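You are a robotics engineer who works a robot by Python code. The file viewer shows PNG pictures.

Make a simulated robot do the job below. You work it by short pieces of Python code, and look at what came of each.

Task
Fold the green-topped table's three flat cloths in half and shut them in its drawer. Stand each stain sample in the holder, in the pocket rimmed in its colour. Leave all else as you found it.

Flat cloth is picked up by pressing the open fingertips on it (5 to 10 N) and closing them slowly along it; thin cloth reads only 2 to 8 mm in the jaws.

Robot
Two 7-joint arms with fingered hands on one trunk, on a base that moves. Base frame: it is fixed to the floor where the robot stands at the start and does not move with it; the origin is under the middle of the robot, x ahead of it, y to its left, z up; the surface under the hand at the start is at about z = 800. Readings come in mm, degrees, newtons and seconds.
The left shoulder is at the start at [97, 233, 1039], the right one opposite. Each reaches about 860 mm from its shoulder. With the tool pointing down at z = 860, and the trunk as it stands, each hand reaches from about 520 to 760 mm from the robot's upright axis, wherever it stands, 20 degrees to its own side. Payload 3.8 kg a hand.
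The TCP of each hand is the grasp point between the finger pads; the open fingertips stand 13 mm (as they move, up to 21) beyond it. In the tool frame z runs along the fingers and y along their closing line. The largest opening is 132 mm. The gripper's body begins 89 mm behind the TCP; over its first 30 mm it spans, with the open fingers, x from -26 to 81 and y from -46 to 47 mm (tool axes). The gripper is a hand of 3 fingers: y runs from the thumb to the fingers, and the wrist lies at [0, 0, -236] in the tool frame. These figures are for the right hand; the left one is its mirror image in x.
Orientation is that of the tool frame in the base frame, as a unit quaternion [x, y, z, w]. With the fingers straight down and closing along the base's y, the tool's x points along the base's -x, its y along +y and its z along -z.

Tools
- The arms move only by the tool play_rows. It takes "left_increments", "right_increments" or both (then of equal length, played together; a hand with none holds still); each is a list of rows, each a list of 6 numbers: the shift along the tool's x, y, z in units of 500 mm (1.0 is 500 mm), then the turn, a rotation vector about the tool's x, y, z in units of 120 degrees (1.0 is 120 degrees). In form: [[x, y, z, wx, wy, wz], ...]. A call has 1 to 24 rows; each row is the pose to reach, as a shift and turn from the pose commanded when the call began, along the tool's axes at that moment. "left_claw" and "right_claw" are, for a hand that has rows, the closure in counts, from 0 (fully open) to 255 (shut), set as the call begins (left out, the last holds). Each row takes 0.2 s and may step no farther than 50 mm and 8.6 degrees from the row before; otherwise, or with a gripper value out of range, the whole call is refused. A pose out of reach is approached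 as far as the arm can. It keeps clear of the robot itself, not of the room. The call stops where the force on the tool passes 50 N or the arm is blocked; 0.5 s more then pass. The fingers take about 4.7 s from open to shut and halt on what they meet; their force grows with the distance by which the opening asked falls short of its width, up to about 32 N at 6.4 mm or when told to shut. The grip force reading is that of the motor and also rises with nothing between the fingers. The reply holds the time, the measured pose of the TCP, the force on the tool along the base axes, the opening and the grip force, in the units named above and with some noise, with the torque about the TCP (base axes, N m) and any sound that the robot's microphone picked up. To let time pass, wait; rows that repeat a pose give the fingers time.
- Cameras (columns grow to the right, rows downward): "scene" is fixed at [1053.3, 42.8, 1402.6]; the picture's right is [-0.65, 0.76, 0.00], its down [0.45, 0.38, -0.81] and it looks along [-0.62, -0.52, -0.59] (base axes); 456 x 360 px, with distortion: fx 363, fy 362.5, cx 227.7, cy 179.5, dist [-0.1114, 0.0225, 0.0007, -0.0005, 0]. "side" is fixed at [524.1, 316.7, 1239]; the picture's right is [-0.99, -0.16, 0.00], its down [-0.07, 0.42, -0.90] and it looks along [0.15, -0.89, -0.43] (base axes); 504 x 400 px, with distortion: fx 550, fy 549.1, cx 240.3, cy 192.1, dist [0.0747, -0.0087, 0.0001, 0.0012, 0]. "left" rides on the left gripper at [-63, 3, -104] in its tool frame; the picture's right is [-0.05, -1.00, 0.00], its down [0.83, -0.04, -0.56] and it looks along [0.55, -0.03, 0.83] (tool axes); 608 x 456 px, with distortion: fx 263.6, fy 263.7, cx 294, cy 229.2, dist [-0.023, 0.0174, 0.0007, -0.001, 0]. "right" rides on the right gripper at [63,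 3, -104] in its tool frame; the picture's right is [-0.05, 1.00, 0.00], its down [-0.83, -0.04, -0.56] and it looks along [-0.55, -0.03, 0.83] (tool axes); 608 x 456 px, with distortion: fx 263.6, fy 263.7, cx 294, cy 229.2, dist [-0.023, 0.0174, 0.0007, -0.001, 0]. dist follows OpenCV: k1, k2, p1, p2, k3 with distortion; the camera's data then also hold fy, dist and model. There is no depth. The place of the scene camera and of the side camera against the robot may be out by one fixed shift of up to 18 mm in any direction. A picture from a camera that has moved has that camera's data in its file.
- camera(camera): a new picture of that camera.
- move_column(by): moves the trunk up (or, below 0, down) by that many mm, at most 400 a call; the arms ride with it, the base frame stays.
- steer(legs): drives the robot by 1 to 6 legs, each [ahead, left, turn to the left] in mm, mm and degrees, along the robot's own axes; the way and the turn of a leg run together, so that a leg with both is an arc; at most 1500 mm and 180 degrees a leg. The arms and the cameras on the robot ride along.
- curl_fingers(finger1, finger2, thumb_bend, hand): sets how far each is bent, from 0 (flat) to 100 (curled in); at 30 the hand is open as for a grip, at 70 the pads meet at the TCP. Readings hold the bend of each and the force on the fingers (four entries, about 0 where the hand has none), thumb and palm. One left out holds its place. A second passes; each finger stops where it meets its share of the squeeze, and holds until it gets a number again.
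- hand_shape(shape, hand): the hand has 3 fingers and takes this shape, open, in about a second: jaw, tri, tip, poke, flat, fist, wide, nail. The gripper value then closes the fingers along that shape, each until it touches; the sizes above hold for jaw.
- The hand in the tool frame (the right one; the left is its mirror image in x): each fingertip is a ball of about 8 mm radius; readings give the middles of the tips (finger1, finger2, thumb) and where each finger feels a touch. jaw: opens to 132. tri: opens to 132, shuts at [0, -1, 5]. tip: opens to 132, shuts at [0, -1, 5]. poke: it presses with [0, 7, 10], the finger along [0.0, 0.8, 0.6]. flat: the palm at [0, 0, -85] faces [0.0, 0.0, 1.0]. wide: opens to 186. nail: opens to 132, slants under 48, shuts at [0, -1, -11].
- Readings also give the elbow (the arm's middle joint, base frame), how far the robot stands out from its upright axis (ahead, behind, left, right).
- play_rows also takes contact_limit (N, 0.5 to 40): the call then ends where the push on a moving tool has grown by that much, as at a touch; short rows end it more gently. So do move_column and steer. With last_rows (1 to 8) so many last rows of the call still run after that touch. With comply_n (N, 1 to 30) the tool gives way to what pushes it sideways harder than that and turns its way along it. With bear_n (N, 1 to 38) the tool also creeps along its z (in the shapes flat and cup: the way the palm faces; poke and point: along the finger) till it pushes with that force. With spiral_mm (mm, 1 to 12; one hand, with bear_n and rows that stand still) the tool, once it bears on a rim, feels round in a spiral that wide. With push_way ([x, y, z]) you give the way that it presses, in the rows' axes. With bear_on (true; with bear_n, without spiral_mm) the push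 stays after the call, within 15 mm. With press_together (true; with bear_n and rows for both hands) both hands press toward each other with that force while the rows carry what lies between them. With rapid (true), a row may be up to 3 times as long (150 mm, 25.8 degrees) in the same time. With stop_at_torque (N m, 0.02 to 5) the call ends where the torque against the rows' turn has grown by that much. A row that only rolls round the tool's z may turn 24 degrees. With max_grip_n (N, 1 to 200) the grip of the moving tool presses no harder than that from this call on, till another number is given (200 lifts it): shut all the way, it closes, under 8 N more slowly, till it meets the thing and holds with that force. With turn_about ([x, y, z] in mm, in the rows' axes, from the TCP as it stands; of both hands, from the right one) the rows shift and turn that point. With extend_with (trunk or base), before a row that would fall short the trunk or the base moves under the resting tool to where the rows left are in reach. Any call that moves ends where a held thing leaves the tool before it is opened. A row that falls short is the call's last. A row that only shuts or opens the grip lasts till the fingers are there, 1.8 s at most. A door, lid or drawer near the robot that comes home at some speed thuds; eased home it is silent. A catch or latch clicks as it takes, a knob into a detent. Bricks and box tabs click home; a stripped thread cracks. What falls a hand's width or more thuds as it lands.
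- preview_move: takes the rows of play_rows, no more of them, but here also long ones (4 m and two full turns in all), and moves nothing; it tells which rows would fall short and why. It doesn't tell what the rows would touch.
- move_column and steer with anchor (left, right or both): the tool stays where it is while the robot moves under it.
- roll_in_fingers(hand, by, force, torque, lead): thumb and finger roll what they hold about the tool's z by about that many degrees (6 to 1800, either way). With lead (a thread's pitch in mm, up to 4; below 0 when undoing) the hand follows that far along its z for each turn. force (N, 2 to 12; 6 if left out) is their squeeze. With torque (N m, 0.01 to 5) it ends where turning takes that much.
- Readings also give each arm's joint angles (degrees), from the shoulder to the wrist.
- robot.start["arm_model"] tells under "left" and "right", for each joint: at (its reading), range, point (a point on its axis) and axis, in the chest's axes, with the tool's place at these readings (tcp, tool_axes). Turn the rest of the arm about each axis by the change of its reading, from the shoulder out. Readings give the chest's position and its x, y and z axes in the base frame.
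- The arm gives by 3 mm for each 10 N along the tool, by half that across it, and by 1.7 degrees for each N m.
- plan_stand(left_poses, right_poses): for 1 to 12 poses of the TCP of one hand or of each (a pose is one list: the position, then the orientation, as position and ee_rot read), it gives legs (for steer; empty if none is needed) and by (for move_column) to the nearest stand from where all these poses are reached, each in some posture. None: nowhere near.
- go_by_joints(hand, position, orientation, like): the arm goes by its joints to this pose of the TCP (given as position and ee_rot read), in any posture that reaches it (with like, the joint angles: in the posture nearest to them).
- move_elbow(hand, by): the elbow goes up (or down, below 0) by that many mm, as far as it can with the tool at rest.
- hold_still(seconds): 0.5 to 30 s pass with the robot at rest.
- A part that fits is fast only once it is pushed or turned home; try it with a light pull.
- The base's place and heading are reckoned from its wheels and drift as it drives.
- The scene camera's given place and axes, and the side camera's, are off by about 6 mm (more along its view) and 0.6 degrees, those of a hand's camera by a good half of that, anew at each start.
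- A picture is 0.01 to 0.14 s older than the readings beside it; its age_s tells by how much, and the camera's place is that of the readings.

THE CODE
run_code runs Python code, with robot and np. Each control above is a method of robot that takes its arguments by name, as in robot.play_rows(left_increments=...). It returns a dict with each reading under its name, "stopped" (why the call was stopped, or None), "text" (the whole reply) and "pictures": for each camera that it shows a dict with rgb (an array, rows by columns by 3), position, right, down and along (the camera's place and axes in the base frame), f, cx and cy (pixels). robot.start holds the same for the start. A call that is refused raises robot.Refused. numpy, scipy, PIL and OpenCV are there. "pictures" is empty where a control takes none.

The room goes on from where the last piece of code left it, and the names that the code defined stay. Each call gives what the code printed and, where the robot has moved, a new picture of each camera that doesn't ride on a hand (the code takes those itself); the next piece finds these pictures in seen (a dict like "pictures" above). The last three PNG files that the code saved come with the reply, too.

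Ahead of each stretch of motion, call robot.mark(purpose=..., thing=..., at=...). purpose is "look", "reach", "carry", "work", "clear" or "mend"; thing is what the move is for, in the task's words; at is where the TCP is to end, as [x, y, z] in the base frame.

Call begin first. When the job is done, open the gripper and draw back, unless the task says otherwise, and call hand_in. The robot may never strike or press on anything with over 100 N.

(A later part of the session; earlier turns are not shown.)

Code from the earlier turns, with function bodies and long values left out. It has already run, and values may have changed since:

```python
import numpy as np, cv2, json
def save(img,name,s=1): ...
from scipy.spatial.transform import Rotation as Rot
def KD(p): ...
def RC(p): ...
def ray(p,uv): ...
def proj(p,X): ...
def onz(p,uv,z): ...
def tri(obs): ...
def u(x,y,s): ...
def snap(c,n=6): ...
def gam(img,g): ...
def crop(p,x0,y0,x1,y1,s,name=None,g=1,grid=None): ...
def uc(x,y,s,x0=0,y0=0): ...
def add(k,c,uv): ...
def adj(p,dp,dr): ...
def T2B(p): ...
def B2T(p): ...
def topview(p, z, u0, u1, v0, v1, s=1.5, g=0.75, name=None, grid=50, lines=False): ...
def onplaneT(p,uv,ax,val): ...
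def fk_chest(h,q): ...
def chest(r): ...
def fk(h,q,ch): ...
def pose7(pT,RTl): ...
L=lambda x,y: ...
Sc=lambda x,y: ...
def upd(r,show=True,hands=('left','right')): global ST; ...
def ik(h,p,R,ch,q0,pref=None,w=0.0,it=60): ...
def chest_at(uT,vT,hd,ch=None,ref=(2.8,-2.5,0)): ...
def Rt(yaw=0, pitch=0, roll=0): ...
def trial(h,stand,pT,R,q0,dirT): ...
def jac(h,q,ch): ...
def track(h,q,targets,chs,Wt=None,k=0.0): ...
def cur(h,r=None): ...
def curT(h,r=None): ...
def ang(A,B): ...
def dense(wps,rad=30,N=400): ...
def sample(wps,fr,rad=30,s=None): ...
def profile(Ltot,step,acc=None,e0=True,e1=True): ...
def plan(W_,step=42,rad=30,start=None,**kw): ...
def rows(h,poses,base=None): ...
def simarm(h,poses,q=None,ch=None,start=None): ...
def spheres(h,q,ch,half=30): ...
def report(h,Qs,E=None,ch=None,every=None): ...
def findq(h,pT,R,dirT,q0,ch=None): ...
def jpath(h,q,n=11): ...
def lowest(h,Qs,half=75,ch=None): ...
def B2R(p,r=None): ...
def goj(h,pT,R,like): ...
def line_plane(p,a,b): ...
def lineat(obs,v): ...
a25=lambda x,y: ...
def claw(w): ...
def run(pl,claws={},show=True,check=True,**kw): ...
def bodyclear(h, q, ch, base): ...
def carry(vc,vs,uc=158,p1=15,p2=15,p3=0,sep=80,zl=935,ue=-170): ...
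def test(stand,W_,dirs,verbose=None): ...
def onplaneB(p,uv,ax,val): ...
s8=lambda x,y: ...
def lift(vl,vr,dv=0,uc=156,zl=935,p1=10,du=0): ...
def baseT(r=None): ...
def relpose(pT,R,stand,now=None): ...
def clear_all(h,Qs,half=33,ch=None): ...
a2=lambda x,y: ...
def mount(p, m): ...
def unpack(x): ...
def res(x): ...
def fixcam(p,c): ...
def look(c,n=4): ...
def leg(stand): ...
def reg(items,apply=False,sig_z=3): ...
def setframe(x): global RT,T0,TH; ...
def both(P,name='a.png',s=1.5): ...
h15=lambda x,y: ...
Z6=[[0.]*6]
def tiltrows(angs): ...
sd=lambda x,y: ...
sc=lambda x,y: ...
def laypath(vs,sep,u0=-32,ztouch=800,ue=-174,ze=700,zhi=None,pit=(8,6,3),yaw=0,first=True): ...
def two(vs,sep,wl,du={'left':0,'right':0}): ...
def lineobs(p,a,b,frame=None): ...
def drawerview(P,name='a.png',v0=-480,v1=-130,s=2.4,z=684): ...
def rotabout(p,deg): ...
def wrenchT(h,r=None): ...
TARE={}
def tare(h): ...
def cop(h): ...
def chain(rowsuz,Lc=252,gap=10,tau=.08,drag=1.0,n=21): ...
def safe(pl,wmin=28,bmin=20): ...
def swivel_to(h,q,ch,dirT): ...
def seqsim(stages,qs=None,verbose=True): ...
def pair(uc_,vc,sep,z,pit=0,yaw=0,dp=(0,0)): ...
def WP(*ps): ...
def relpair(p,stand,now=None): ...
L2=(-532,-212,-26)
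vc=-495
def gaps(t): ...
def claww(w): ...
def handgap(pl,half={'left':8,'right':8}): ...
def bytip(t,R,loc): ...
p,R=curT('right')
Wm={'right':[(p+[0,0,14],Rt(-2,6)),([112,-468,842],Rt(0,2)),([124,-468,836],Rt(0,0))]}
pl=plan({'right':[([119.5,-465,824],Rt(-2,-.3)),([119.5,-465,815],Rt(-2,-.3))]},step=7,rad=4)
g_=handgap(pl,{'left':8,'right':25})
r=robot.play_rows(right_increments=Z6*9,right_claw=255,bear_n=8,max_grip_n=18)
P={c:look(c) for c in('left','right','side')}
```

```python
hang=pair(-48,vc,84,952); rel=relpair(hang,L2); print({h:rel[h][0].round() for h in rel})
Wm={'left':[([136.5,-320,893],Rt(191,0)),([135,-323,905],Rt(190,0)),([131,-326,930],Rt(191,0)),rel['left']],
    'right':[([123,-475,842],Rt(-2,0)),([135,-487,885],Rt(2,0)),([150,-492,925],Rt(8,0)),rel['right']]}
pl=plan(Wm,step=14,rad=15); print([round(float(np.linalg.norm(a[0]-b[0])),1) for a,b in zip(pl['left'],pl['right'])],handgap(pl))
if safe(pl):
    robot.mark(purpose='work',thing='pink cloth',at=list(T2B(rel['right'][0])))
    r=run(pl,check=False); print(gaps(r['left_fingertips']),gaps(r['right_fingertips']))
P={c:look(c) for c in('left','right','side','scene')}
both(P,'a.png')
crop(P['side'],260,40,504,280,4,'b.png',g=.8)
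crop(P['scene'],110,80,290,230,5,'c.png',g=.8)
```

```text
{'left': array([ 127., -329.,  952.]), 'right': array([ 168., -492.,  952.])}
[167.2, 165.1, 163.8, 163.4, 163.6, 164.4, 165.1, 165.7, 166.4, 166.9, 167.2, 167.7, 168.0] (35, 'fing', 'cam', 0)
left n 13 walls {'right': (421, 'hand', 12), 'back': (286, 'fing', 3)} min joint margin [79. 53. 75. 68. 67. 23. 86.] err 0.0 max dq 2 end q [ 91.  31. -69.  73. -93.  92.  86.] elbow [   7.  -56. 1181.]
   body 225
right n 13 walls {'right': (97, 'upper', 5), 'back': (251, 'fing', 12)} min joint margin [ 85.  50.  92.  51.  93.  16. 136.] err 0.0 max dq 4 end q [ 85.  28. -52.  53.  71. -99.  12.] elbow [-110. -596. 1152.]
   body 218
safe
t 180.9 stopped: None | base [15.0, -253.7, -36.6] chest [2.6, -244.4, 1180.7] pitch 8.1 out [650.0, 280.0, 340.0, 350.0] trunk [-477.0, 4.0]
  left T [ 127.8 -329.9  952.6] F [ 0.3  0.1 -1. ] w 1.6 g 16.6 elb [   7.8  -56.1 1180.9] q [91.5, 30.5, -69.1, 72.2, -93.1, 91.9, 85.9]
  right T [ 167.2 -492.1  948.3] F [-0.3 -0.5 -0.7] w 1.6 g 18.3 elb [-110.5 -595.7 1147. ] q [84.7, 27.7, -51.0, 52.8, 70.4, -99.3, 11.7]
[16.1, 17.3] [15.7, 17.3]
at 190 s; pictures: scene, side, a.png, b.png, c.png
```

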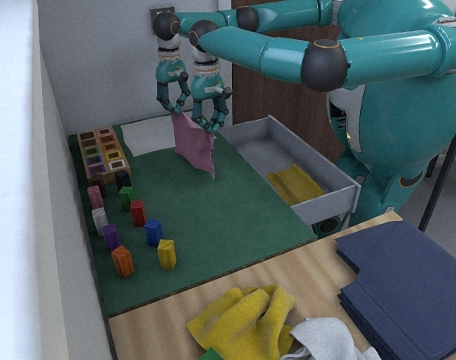

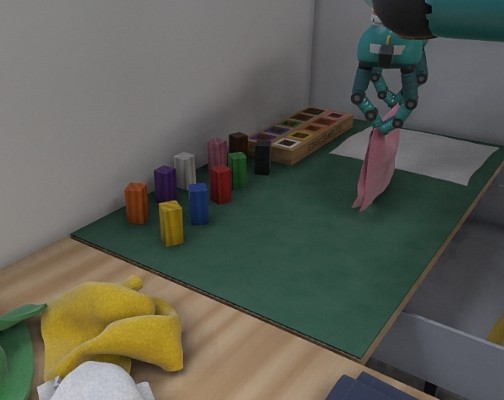

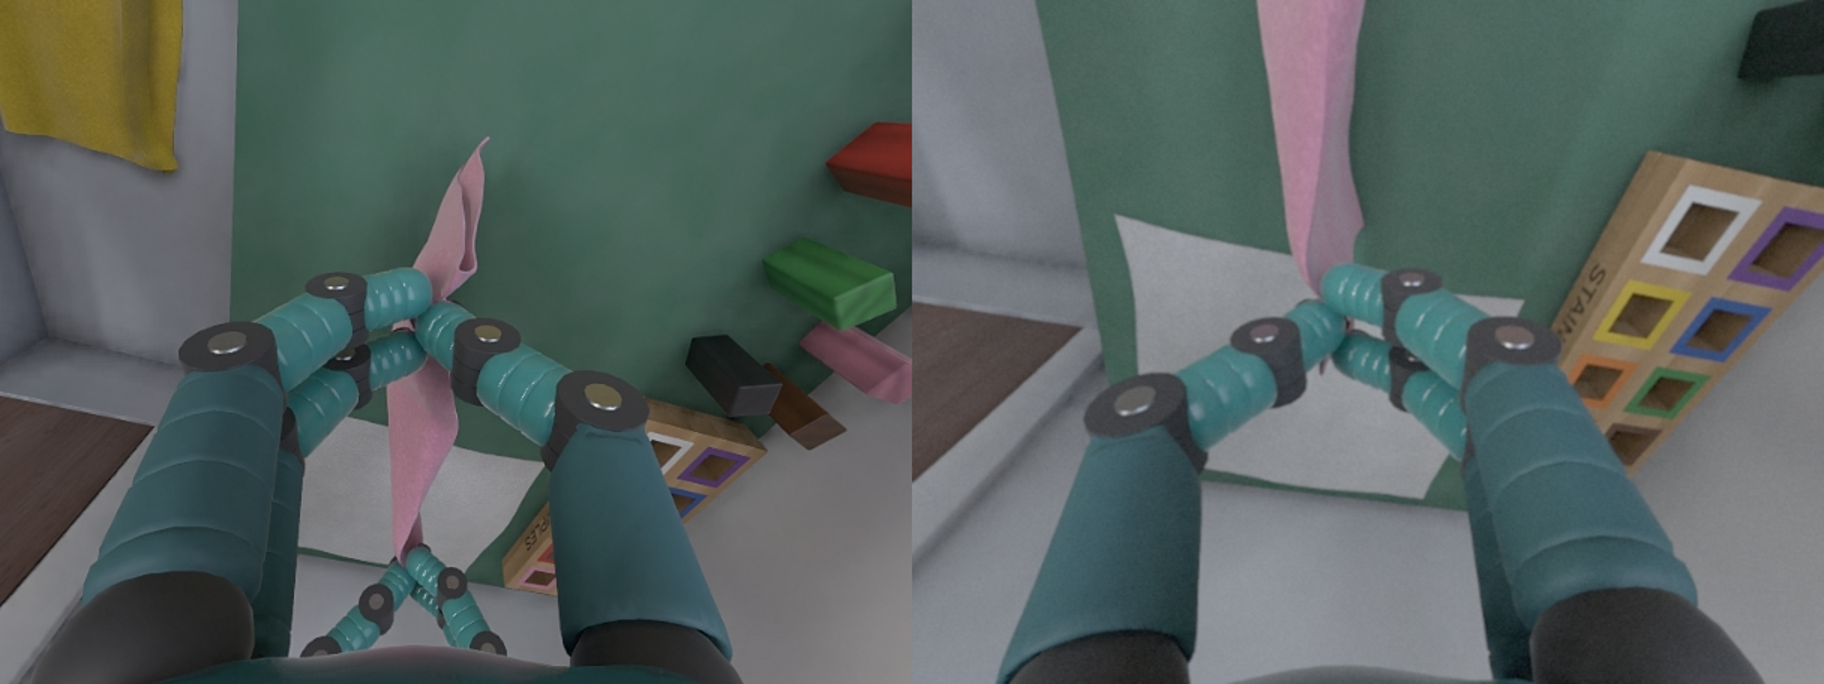

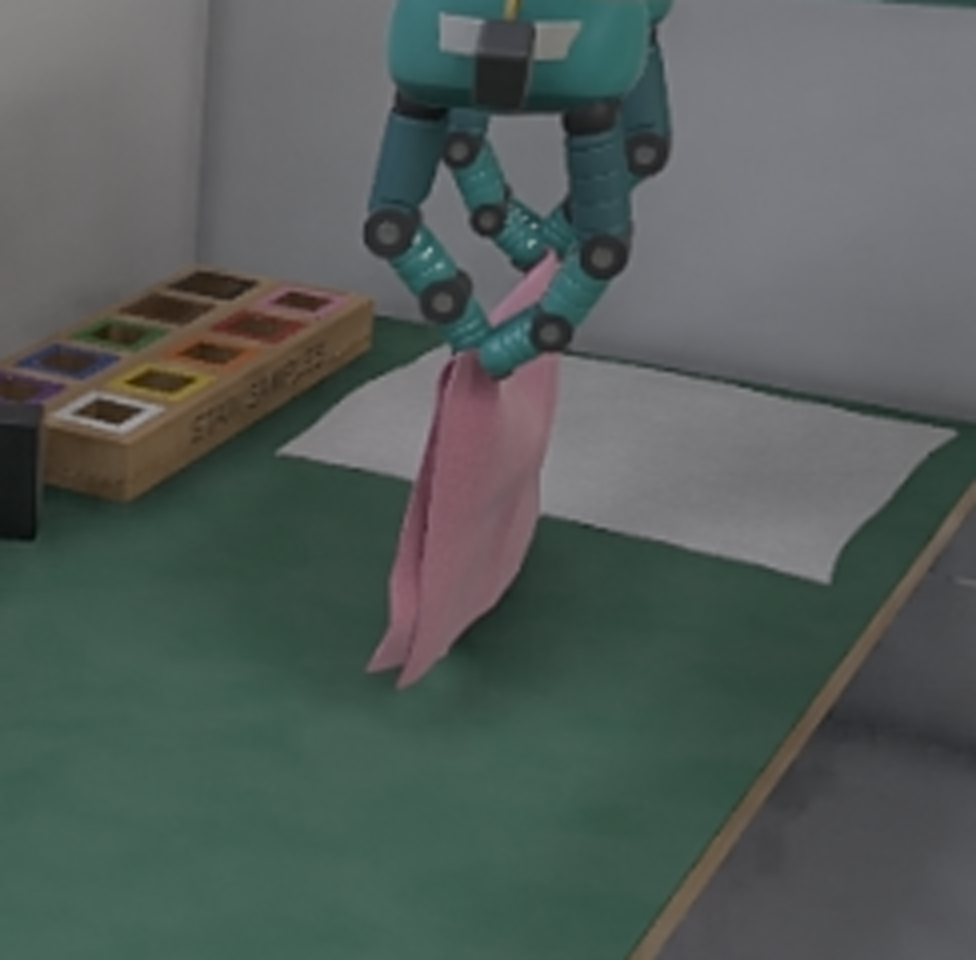

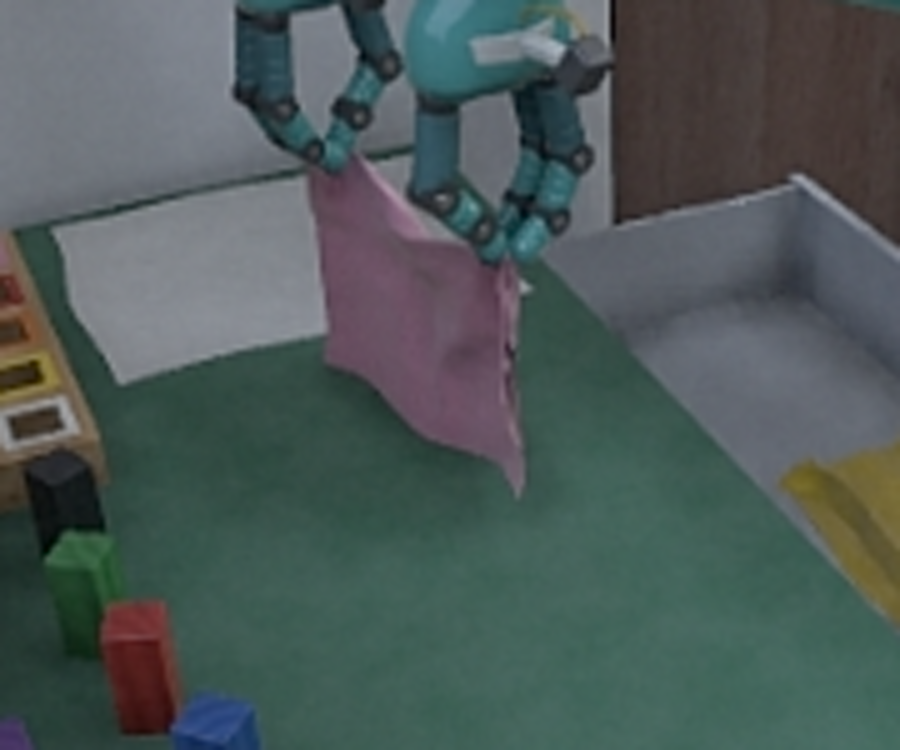

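```python
PH1=P
robot.mark(purpose='carry',thing='pink cloth',at=list(T2B(hang['right'][0])))
r=robot.steer(legs=[leg(L2)]); upd(r); print(baseT(),gaps(r['left_fingertips']),gaps(r['right_fingertips']))
P={c:look(c) for c in('left','right','side','scene')}
both(P,'a.png')
crop(P['scene'],170,60,370,240,5,'c.png',g=.8)
drawerview(P,'b.png',v0=-680,v1=-300,s=2.2)
```

```text
t 192.0 stopped: None | base [-95.1, -151.7, -50.7] chest [-105.6, -142.8, 1180.4] pitch 8.2 out [650.0, 280.0, 340.0, 350.0] trunk [-478.0, 4.0]
  left T [ -48.6 -410.4  951. ] F [ 0.1 -0.  -0.7] w 1.6 g 15.7 elb [ -98.3 -114.7 1180. ] q [91.3, 30.7, -69.1, 72.6, -93.3, 91.6, 86.1]
  right T [ -50.2 -578.   947.6] F [-0.5 -0.3 -1.1] w 1.6 g 18.7 elb [-344.9 -610.1 1147. ] q [84.7, 27.7, -51.0, 52.8, 70.3, -99.2, 11.7]
[-533.3 -207.7  -26. ] [17.2, 17.2] [15.7, 17.3]
at 201 s; pictures: scene, side, a.png, c.png, b.png
```

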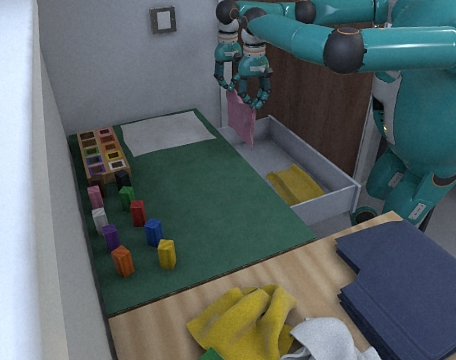

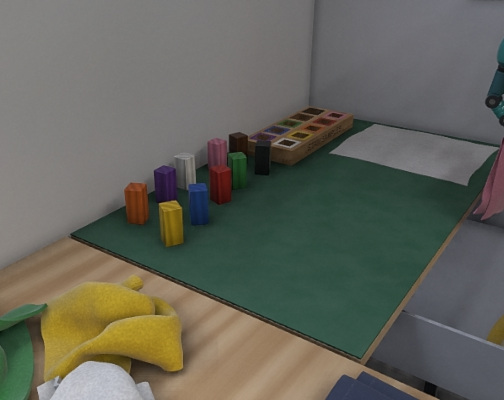

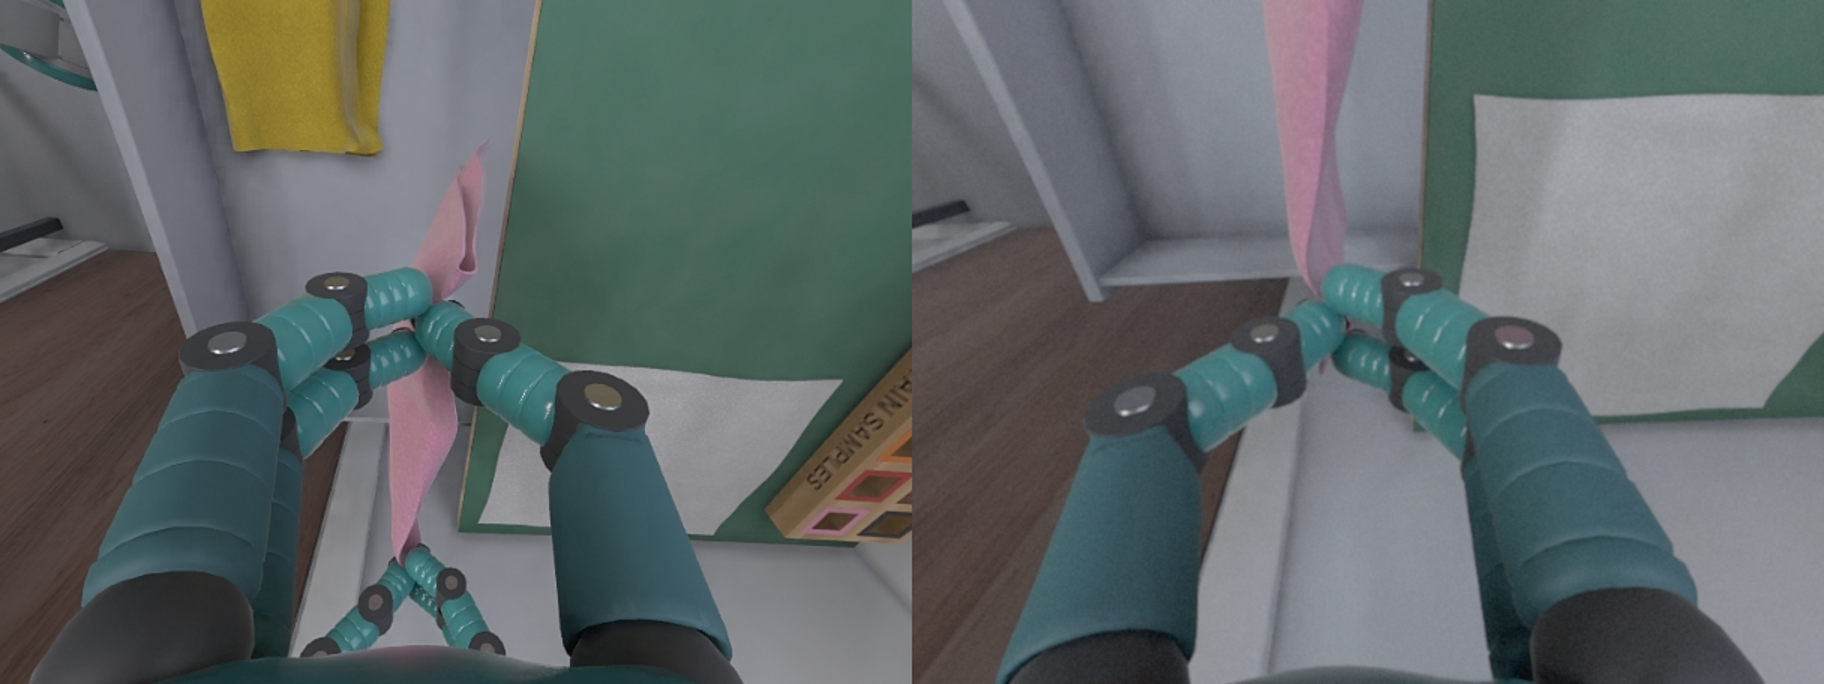

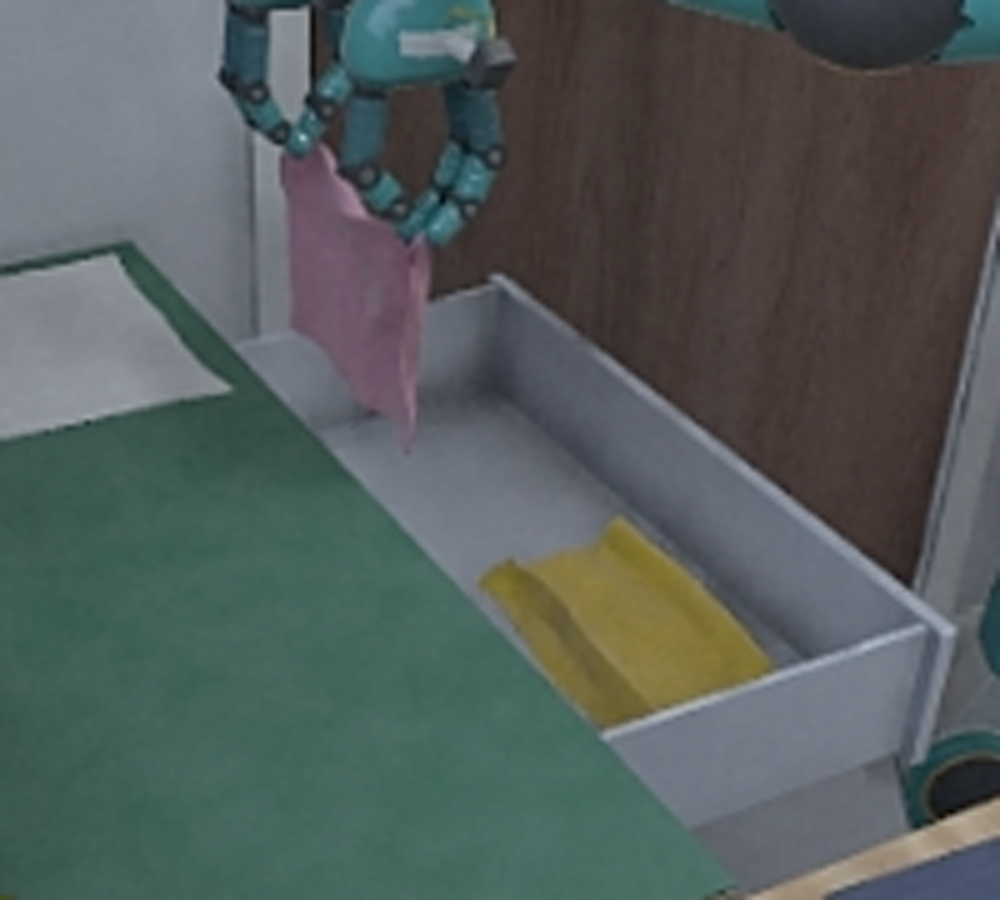

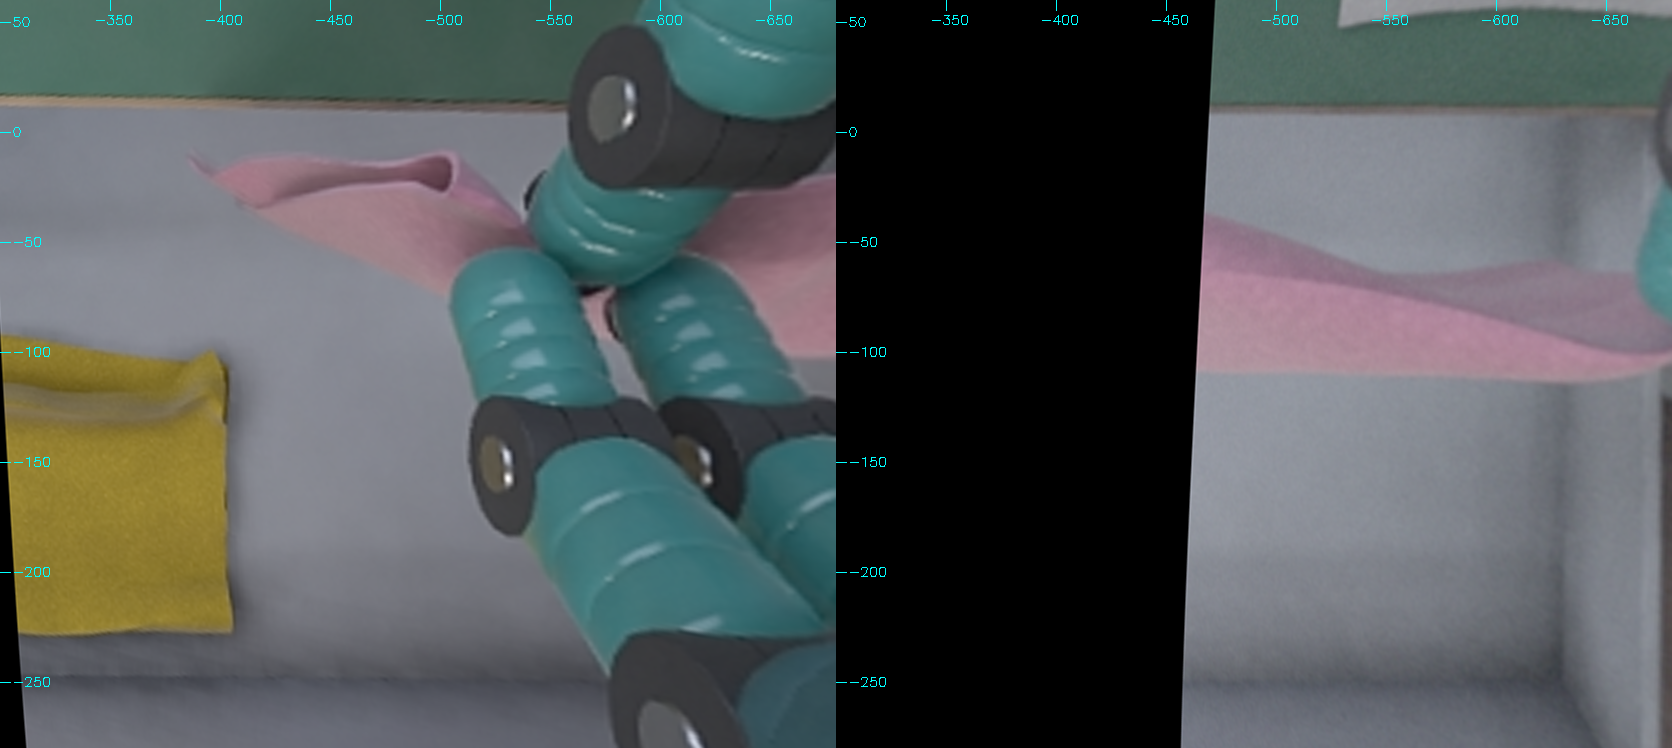

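```python
PS1=P
X,e_=tri([(P['scene'],uc(409,452,5,170,60)),(P['left'],h15(488,138))]); print(B2T(X),e_)
X,e_=tri([(PH1['side'],uc(368,672,4,260,40)),(PH1['left'],h15(488,138))]); print(B2T(X),e_)
X,e_=tri([(PH1['scene'],uc(519,498,5,110,80)),(PH1['side'],uc(400,689,4,260,40))]); print(B2T(X),e_)
print(B2T(onz(P['scene'],uc(291,326,5,170,60),815)),B2T(onz(P['scene'],uc(291,326,5,170,60),825)))
vc=-503
W2_=WP(pair(-52,vc+3,84,925),pair(-50,vc,84,870),pair(-36,vc,84,835),pair(-38,vc,84,820),pair(-78,vc,84,797),pair(-165,vc,85.5,714),pair(-180,vc,86.5,702))
pl=plan(W2_,step=24,rad=12); print(len(pl['left'])); safe(pl,wmin=10); print(handgap(pl))
```

```text
[ -26.9 -370.2  822.9] [0.7, 0.7]
[ 139.5 -285.3  821.3] [0.1, 0.1]
[ 130.4 -298.   810.6] [0.2, 0.2]
[ -40.6 -564.4  815. ] [ -32.3 -546.9  825. ]
15
left n 15 walls {'right': (331, 'fore', 3), 'back': (459, 'fing', 5)} min joint margin [79. 39. 63. 59. 51. 24. 70.] err 0.0 max dq 4 end q [  71.   16.  -84.   75. -113.   72.  102.] elbow [-148. -137. 1039.]
   body 150
right n 15 walls {'right': (58, 'upper', 14), 'back': (459, 'fing', 5)} min joint margin [ 86.  42.  89.  33.  94.  17. 153.] err 0.0 max dq 9 end q [ 54.  37. -58.  76.  59. -79.  19.] elbow [-462. -660. 1010.]
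   body 225
safe
(55, 'hand', 'cam', 1)
at 201 s; pictures: scene, side
```

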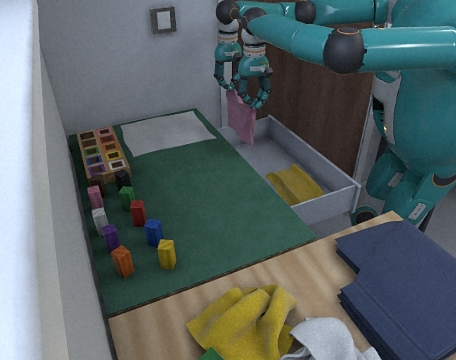

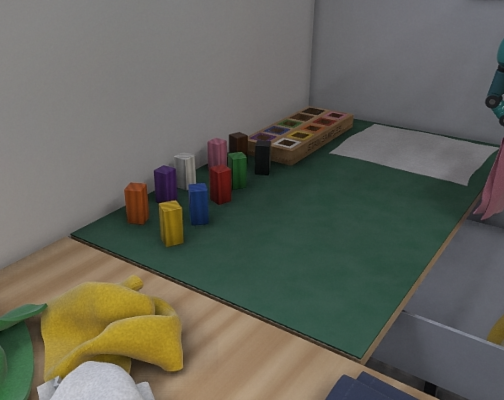

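```python
W2_=WP(pair(-52,vc+3,84,925),pair(-48,vc,84,875),pair(-32,vc,84,835),pair(-33,vc,84,820),pair(-72,vc,84,797),pair(-158,vc,85.5,714),pair(-171,vc,86.5,702))
pl=plan(W2_,step=24,rad=12)
if safe(pl,wmin=10):
    robot.mark(purpose='carry',thing='pink cloth',at=list(T2B(pl['right'][-1][0])))
    r=run(pl,check=False); print(gaps(r['left_fingertips']),gaps(r['right_fingertips']))
P={c:look(c) for c in('left','right','scene')}
both(P,'a.png')
drawerview(P,'b.png',v0=-680,v1=-300,s=2.2)
```

```text
left n 15 walls {'right': (331, 'fore', 3), 'back': (454, 'fing', 5)} min joint margin [79. 40. 64. 58. 51. 24. 71.] err 0.0 max dq 4 end q [  71.   17.  -83.   73. -113.   72.  101.] elbow [-147. -136. 1040.]
   body 153
right n 15 walls {'right': (63, 'upper', 14), 'back': (454, 'fing', 5)} min joint margin [ 86.  40.  89.  29.  94.  17. 154.] err 0.0 max dq 10 end q [ 55.  35. -58.  73.  60. -79.  18.] elbow [-454. -655. 1011.]
   body 225
safe
t 204.5 stopped: None | base [-95.2, -151.5, -50.7] chest [-106.4, -141.7, 1180.8] pitch 8.0 out [550.0, 280.0, 320.0, 440.0] trunk [-478.0, 4.0]
  left T [-171.8 -416.3  701.6] F [ 0.1 -0.2 -0.5] w 1.6 g 15.9 elb [-147.8 -136.4 1041. ] q [71.2, 16.6, -83.5, 73.2, -112.6, 71.8, 100.4]
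  right T [-171.9 -589.5  702.4] F [-0.6 -0.3 -0.5] w 1.6 g 17.8 elb [-456.7 -653.9 1010. ] q [54.7, 35.4, -57.5, 73.3, 59.2, -78.8, 18.0]
[17.2, 17.2] [15.7, 17.3]
at 204 s; pictures: scene, side, a.png, b.png
```

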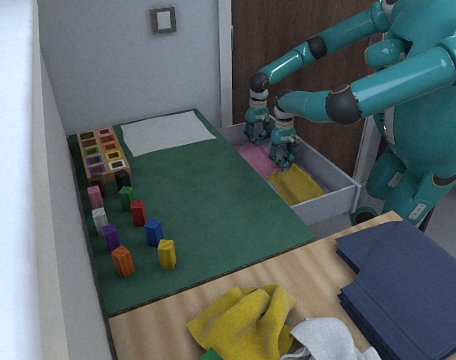

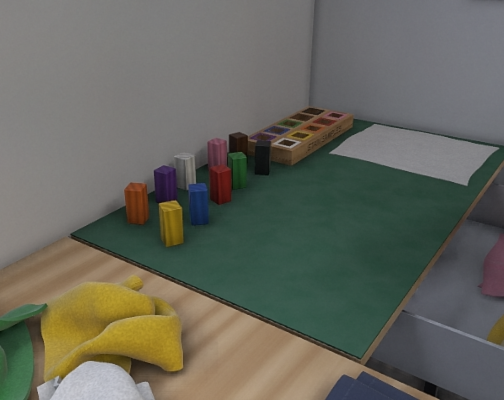

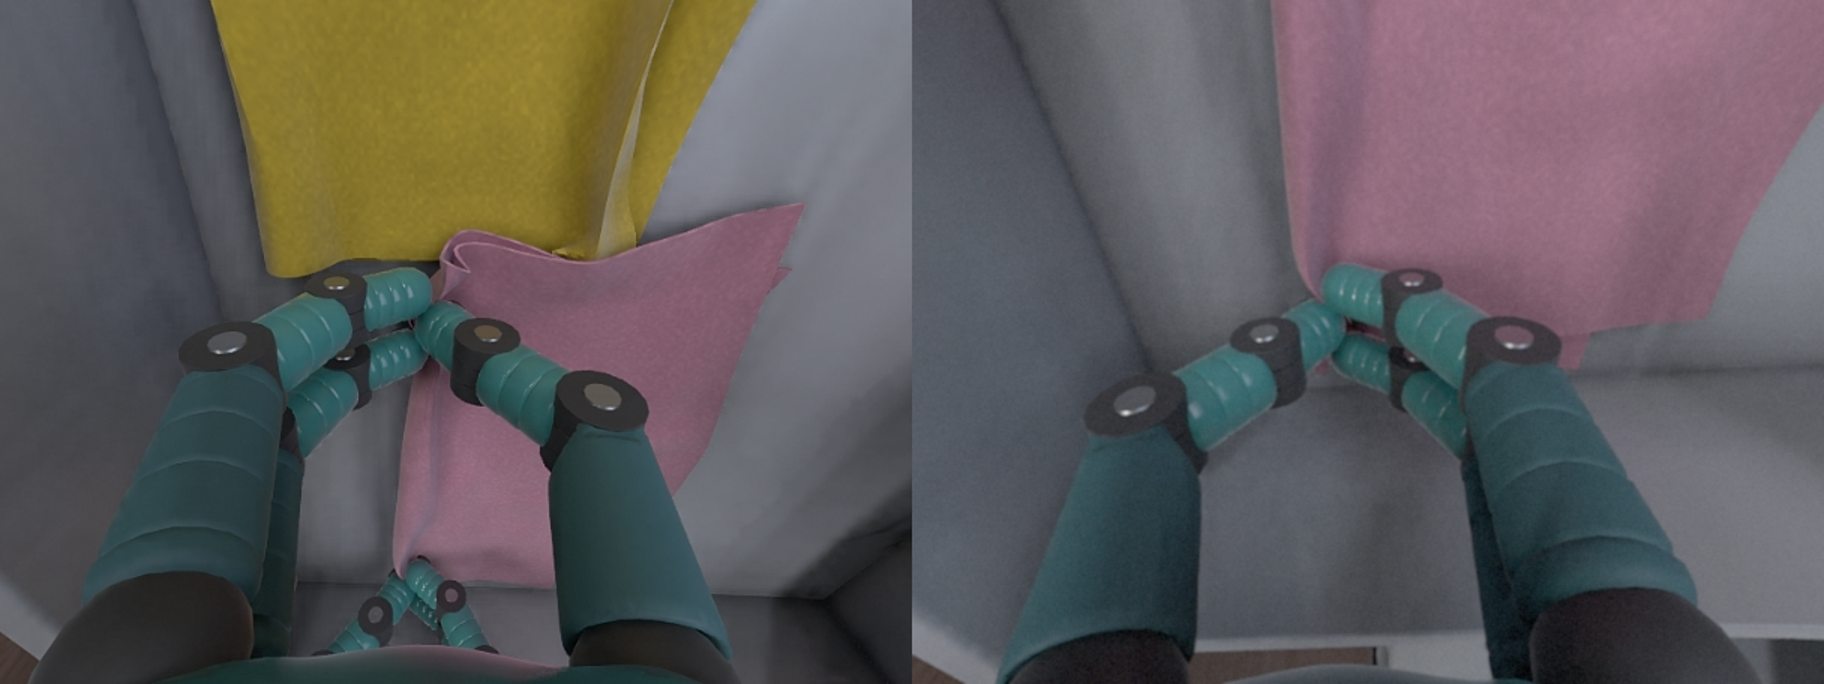

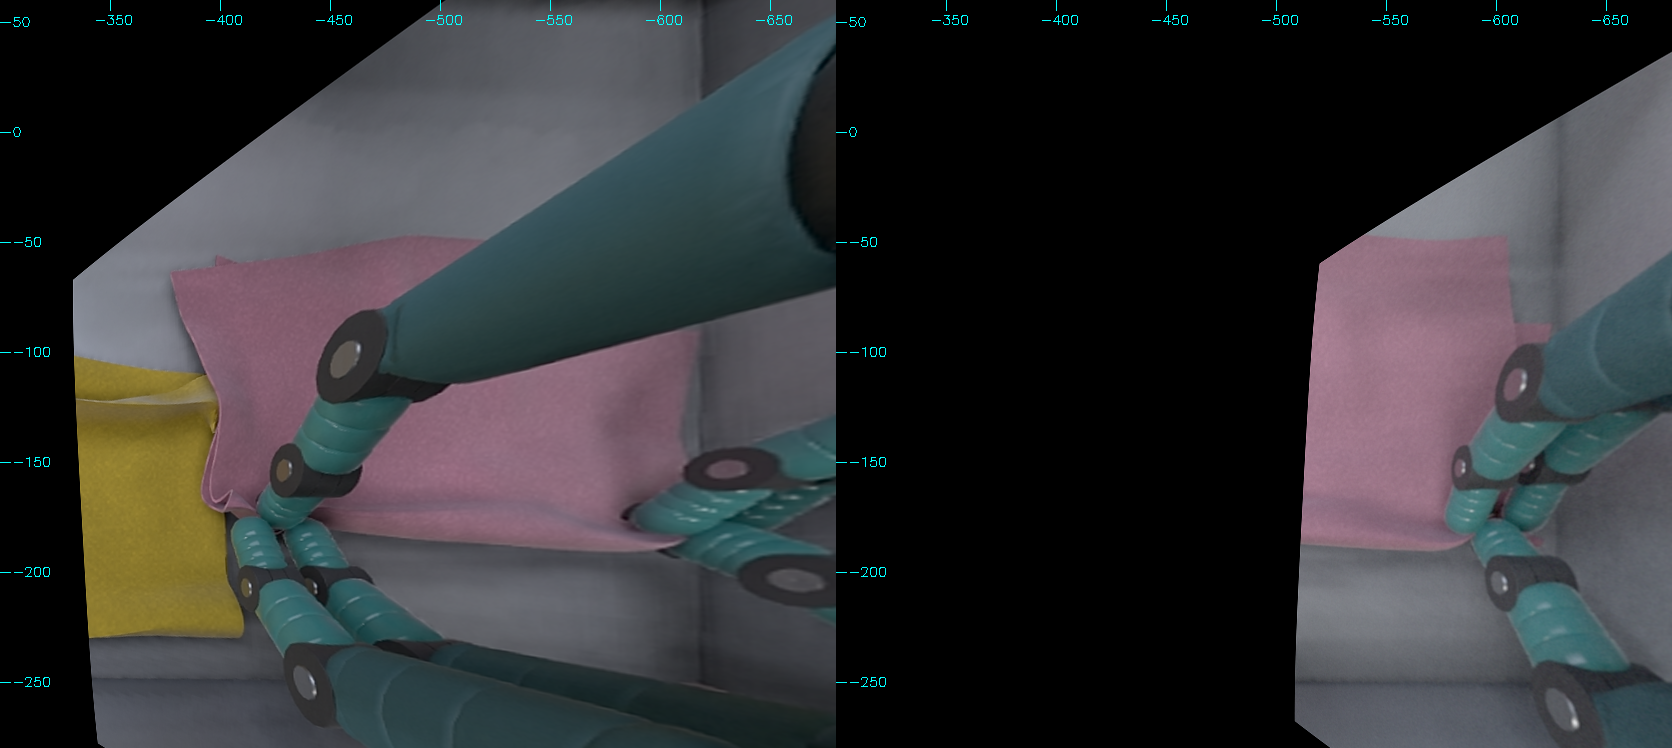

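```python
pL,RL=curT('left'); pR,RR_=curT('right')
Wm={'left':[(pL+[0,0,32],RL),([-125,-408,748],Rt(203,0)),([-86,-402,738],Rt(222,0))],
    'right':[(pR+[0,0,32],RR_),([-125,-587,748],Rt(0,0)),([-80,-584,738],Rt(0,0))]}
pl=plan(Wm,step=22,rad=12,acc=8); print(handgap(pl,{'left':20,'right':20}))
if safe(pl,wmin=10):
    robot.mark(purpose='mend',thing='pink cloth',at=list(T2B([-80,-584,695])))
    r=robot.play_rows(left_increments=Z6*3,right_increments=Z6*3,left_claw=claw(22),right_claw=claw(22)); upd(r)
    pl=plan(Wm,step=22,rad=12,acc=8)
    r=run(pl,check=False)
P={c:look(c) for c in('left','right','scene')}
both(P,'a.png')
drawerview(P,'b.png',v0=-680,v1=-300,s=2.2)
```

```text
(58, 'hand', 'cam', 13)
left n 15 walls {'right': (332, 'fing', 14), 'back': (520, 'fing', 14)} min joint margin [97. 40. 64. 64. 52. 38. 44.] err 0.0 max dq 3 end q [  72.   21.  -75.   66. -110.   76.  128.] elbow [-131. -118. 1057.]
   body 153
right n 15 walls {'right': (55, 'upper', 2), 'back': (501, 'fing', 14)} min joint margin [102.  44.  90.  42. 101.  32. 152.] err 0.0 max dq 4 end q [ 68.  21. -57.  44.  63. -79.   6.] elbow [-370. -590. 1046.]
   body 218
safe
t 205.8 stopped: None | base [-95.2, -151.5, -50.7] chest [-106.4, -141.8, 1180.8] pitch 8.0 out [560.0, 280.0, 320.0, 440.0] trunk [-478.0, 4.0]
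  left T [-171.4 -416.2  701.7] F [ 0.3  0.1 -0.8] w 23.0 g 0.1 elb [-147.8 -136.4 1041. ] q [71.3, 16.6, -83.5, 73.2, -112.5, 71.8, 100.3]
  right T [-171.7 -589.3  702.5] F [-0.8 -0.5 -0.7] w 22.2 g 0.0 elb [-455.9 -653.3 1010. ] q [54.7, 35.3, -57.5, 73.2, 59.2, -78.8, 18.0]
t 209.4 stopped: None | base [-95.2, -151.5, -50.7] chest [-106.3, -141.7, 1180.8] pitch 8.0 out [640.0, 280.0, 330.0, 340.0] trunk [-478.0, 4.0]
  left T [ -86.7 -402.4  738.7] F [ 0.1 -0.2 -0.7] w 23.0 g 0.1 elb [-131.9 -118.1 1056.9] q [72.3, 21.2, -75.2, 66.6, -110.0, 76.0, 128.5]
  right T [ -79.7 -583.5  738.1] F [-0.9 -0.3 -0.7] w 22.2 g 0.1 elb [-369.7 -589.7 1045.1] q [68.2, 21.1, -55.8, 44.3, 61.8, -78.9, 6.3]
at 209 s; pictures: scene, side, a.png, b.png
```

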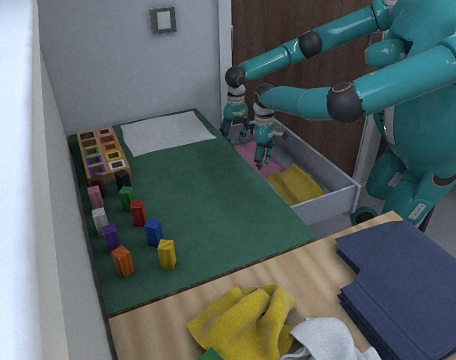

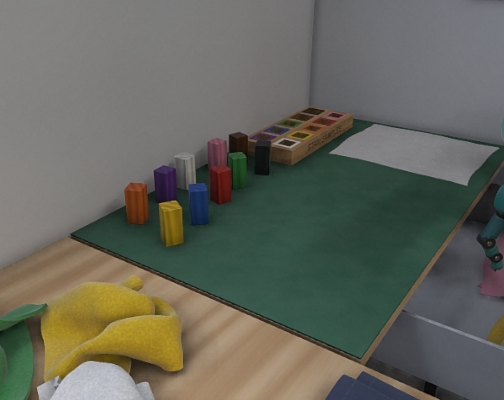

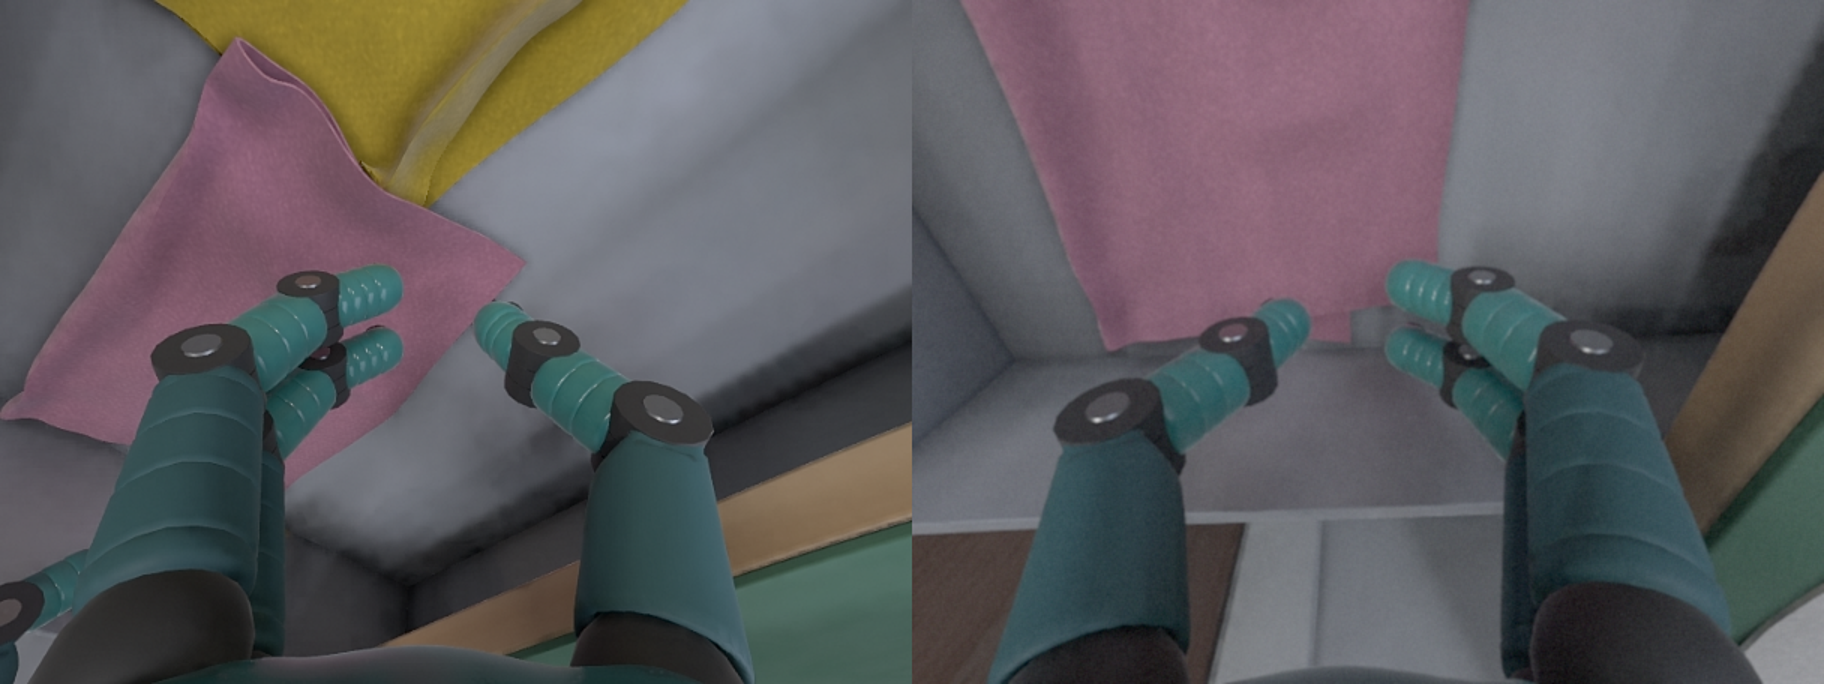

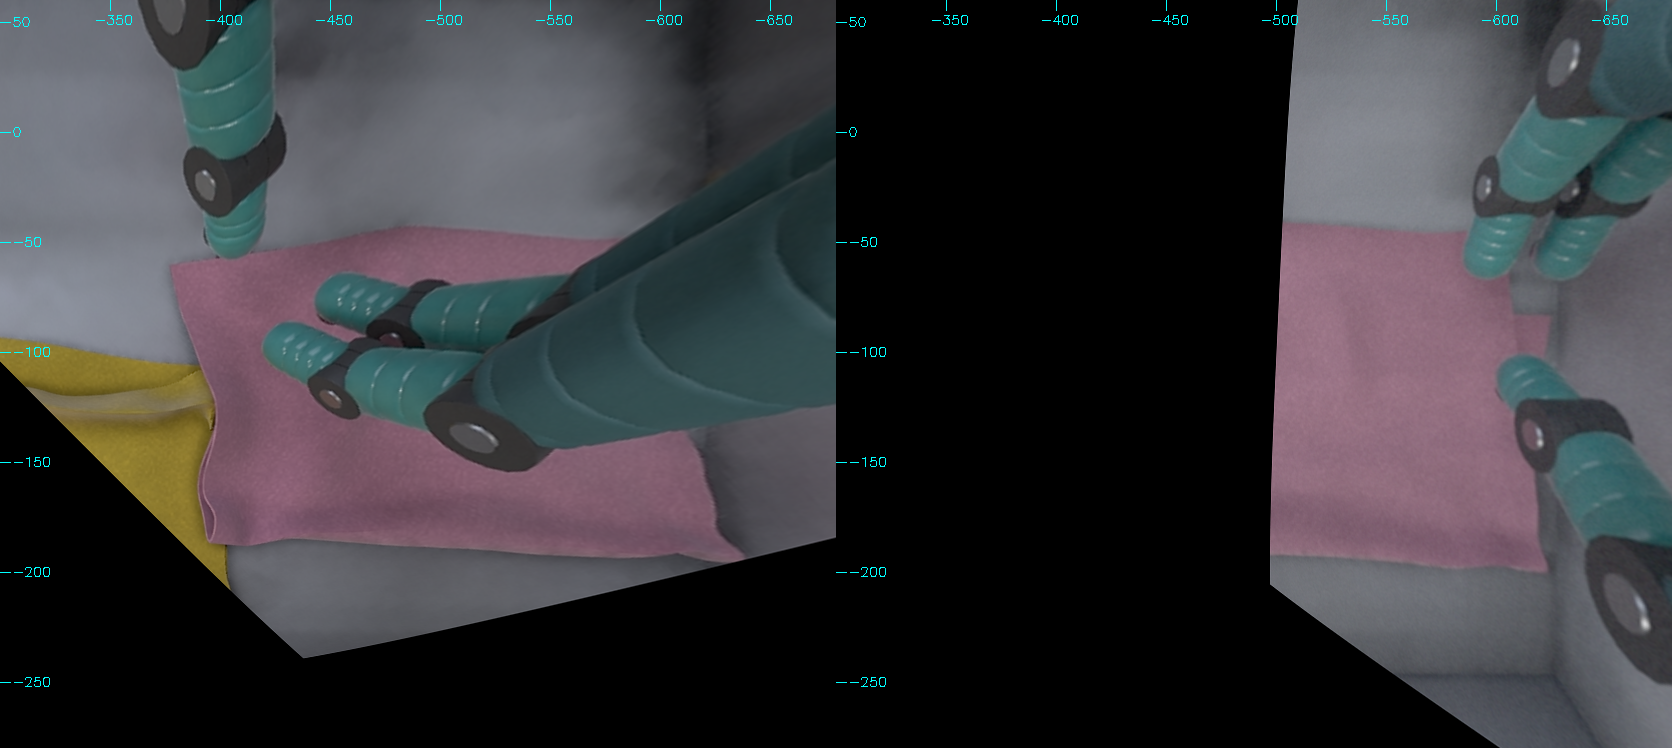

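```python
def tilt(R,a): return R@Rot.from_euler('x',-a,degrees=True).as_matrix()
RLc=tilt(Rt(224,0),3.5); RRc=tilt(Rt(0,0),-2.0)
Wm={'left':[([-79.5,-397,720],RLc),([-79.5,-397,701],RLc)],'right':[([-75,-582,720],RRc),([-75,-582,701],RRc)]}
pl=plan(Wm,step=14,rad=6)
if safe(pl,wmin=10):
    r=run(pl,check=False); tare('left'); tare('right')
    def copy_(h):
        F,Tq=wrenchT(h); F=F-TARE[h][0]; Tq=Tq-TARE[h][1]; R=curT(h)[1]; f=R.T@F; t=R.T@Tq
        # centre of pressure along tool y (+ = fingers) and x
        return round(float(-f[2]),1), round(float((t[0]+0.013*f[1])/min(f[2],-.5)*1000),1), round(float(-(t[1]-0.013*f[0])/min(f[2],-.5)*1000),1)
    r=robot.play_rows(left_increments=Z6*5,right_increments=Z6*5,bear_n=7); upd(r); print(copy_('left'),copy_('right'),cop('right'))
P={c:look(c) for c in('left','right')}
both(P,'a.png')
drawerview(P,'b.png',v0=-680,v1=-300,s=2.2)
```

```text
left n 5 walls {'right': (333, 'fing', 0), 'back': (513, 'fing', 4)} min joint margin [98. 43. 72. 58. 54. 40. 44.] err 0.0 max dq 2 end q [  69.   20.  -74.   60. -109.   71.  124.] elbow [-141. -114. 1037.]
   body 183
right n 5 walls {'right': (135, 'upper', 0), 'back': (494, 'fing', 2)} min joint margin [ 97.  32.  91.  16. 101.  36. 166.] err 0.0 max dq 8 end q [ 73.   9. -55.  18.  63. -72.  -6.] elbow [-338. -527. 1052.]
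   body 197
safe
t 210.9 stopped: None | base [-95.2, -151.5, -50.7] chest [-106.2, -142.0, 1180.6] pitch 8.1 out [640.0, 280.0, 330.0, 310.0] trunk [-478.0, 4.0]
  left T [ -79.1 -396.6  700.4] F [ 0.2 -0.  -0.6] w 23.0 g 0.0 elb [-139.7 -112.9 1036.1] q [68.6, 20.2, -74.4, 60.3, -109.1, 70.5, 123.8]
  right T [ -75.2 -582.5  700.3] F [-0.8 -0.4 -0.6] w 22.2 g 0.1 elb [-337.7 -527.7 1051.1] q [72.8, 9.7, -57.5, 17.8, 65.1, -71.7, -5.7]
t 211.8 stopped: None | base [-95.2, -151.5, -50.7] chest [-106.3, -142.0, 1180.6] pitch 8.1 out [640.0, 280.0, 320.0, 310.0] trunk [-478.0, 4.0]
  left T [ -79.4 -397.8  694.4] F [ 0.   0.  -0.7] w 23.0 g 0.1 elb [-142.6 -116.4 1033.2] q [68.3, 19.4, -74.5, 58.9, -109.2, 69.8, 123.2]
  right T [ -77.3 -582.1  694.7] F [-0.8 -0.2 -0.7] w 22.2 g 0.0 elb [-333.7 -517.  1051.9] q [73.3, 7.8, -57.2, 13.3, 65.5, -70.3, -7.9]
(-0.1, -54.1, 42.6) (-0.1, -1.8, -51.2) (-0.1, -1.6)
at 212 s; pictures: scene, side, a.png, b.png
```

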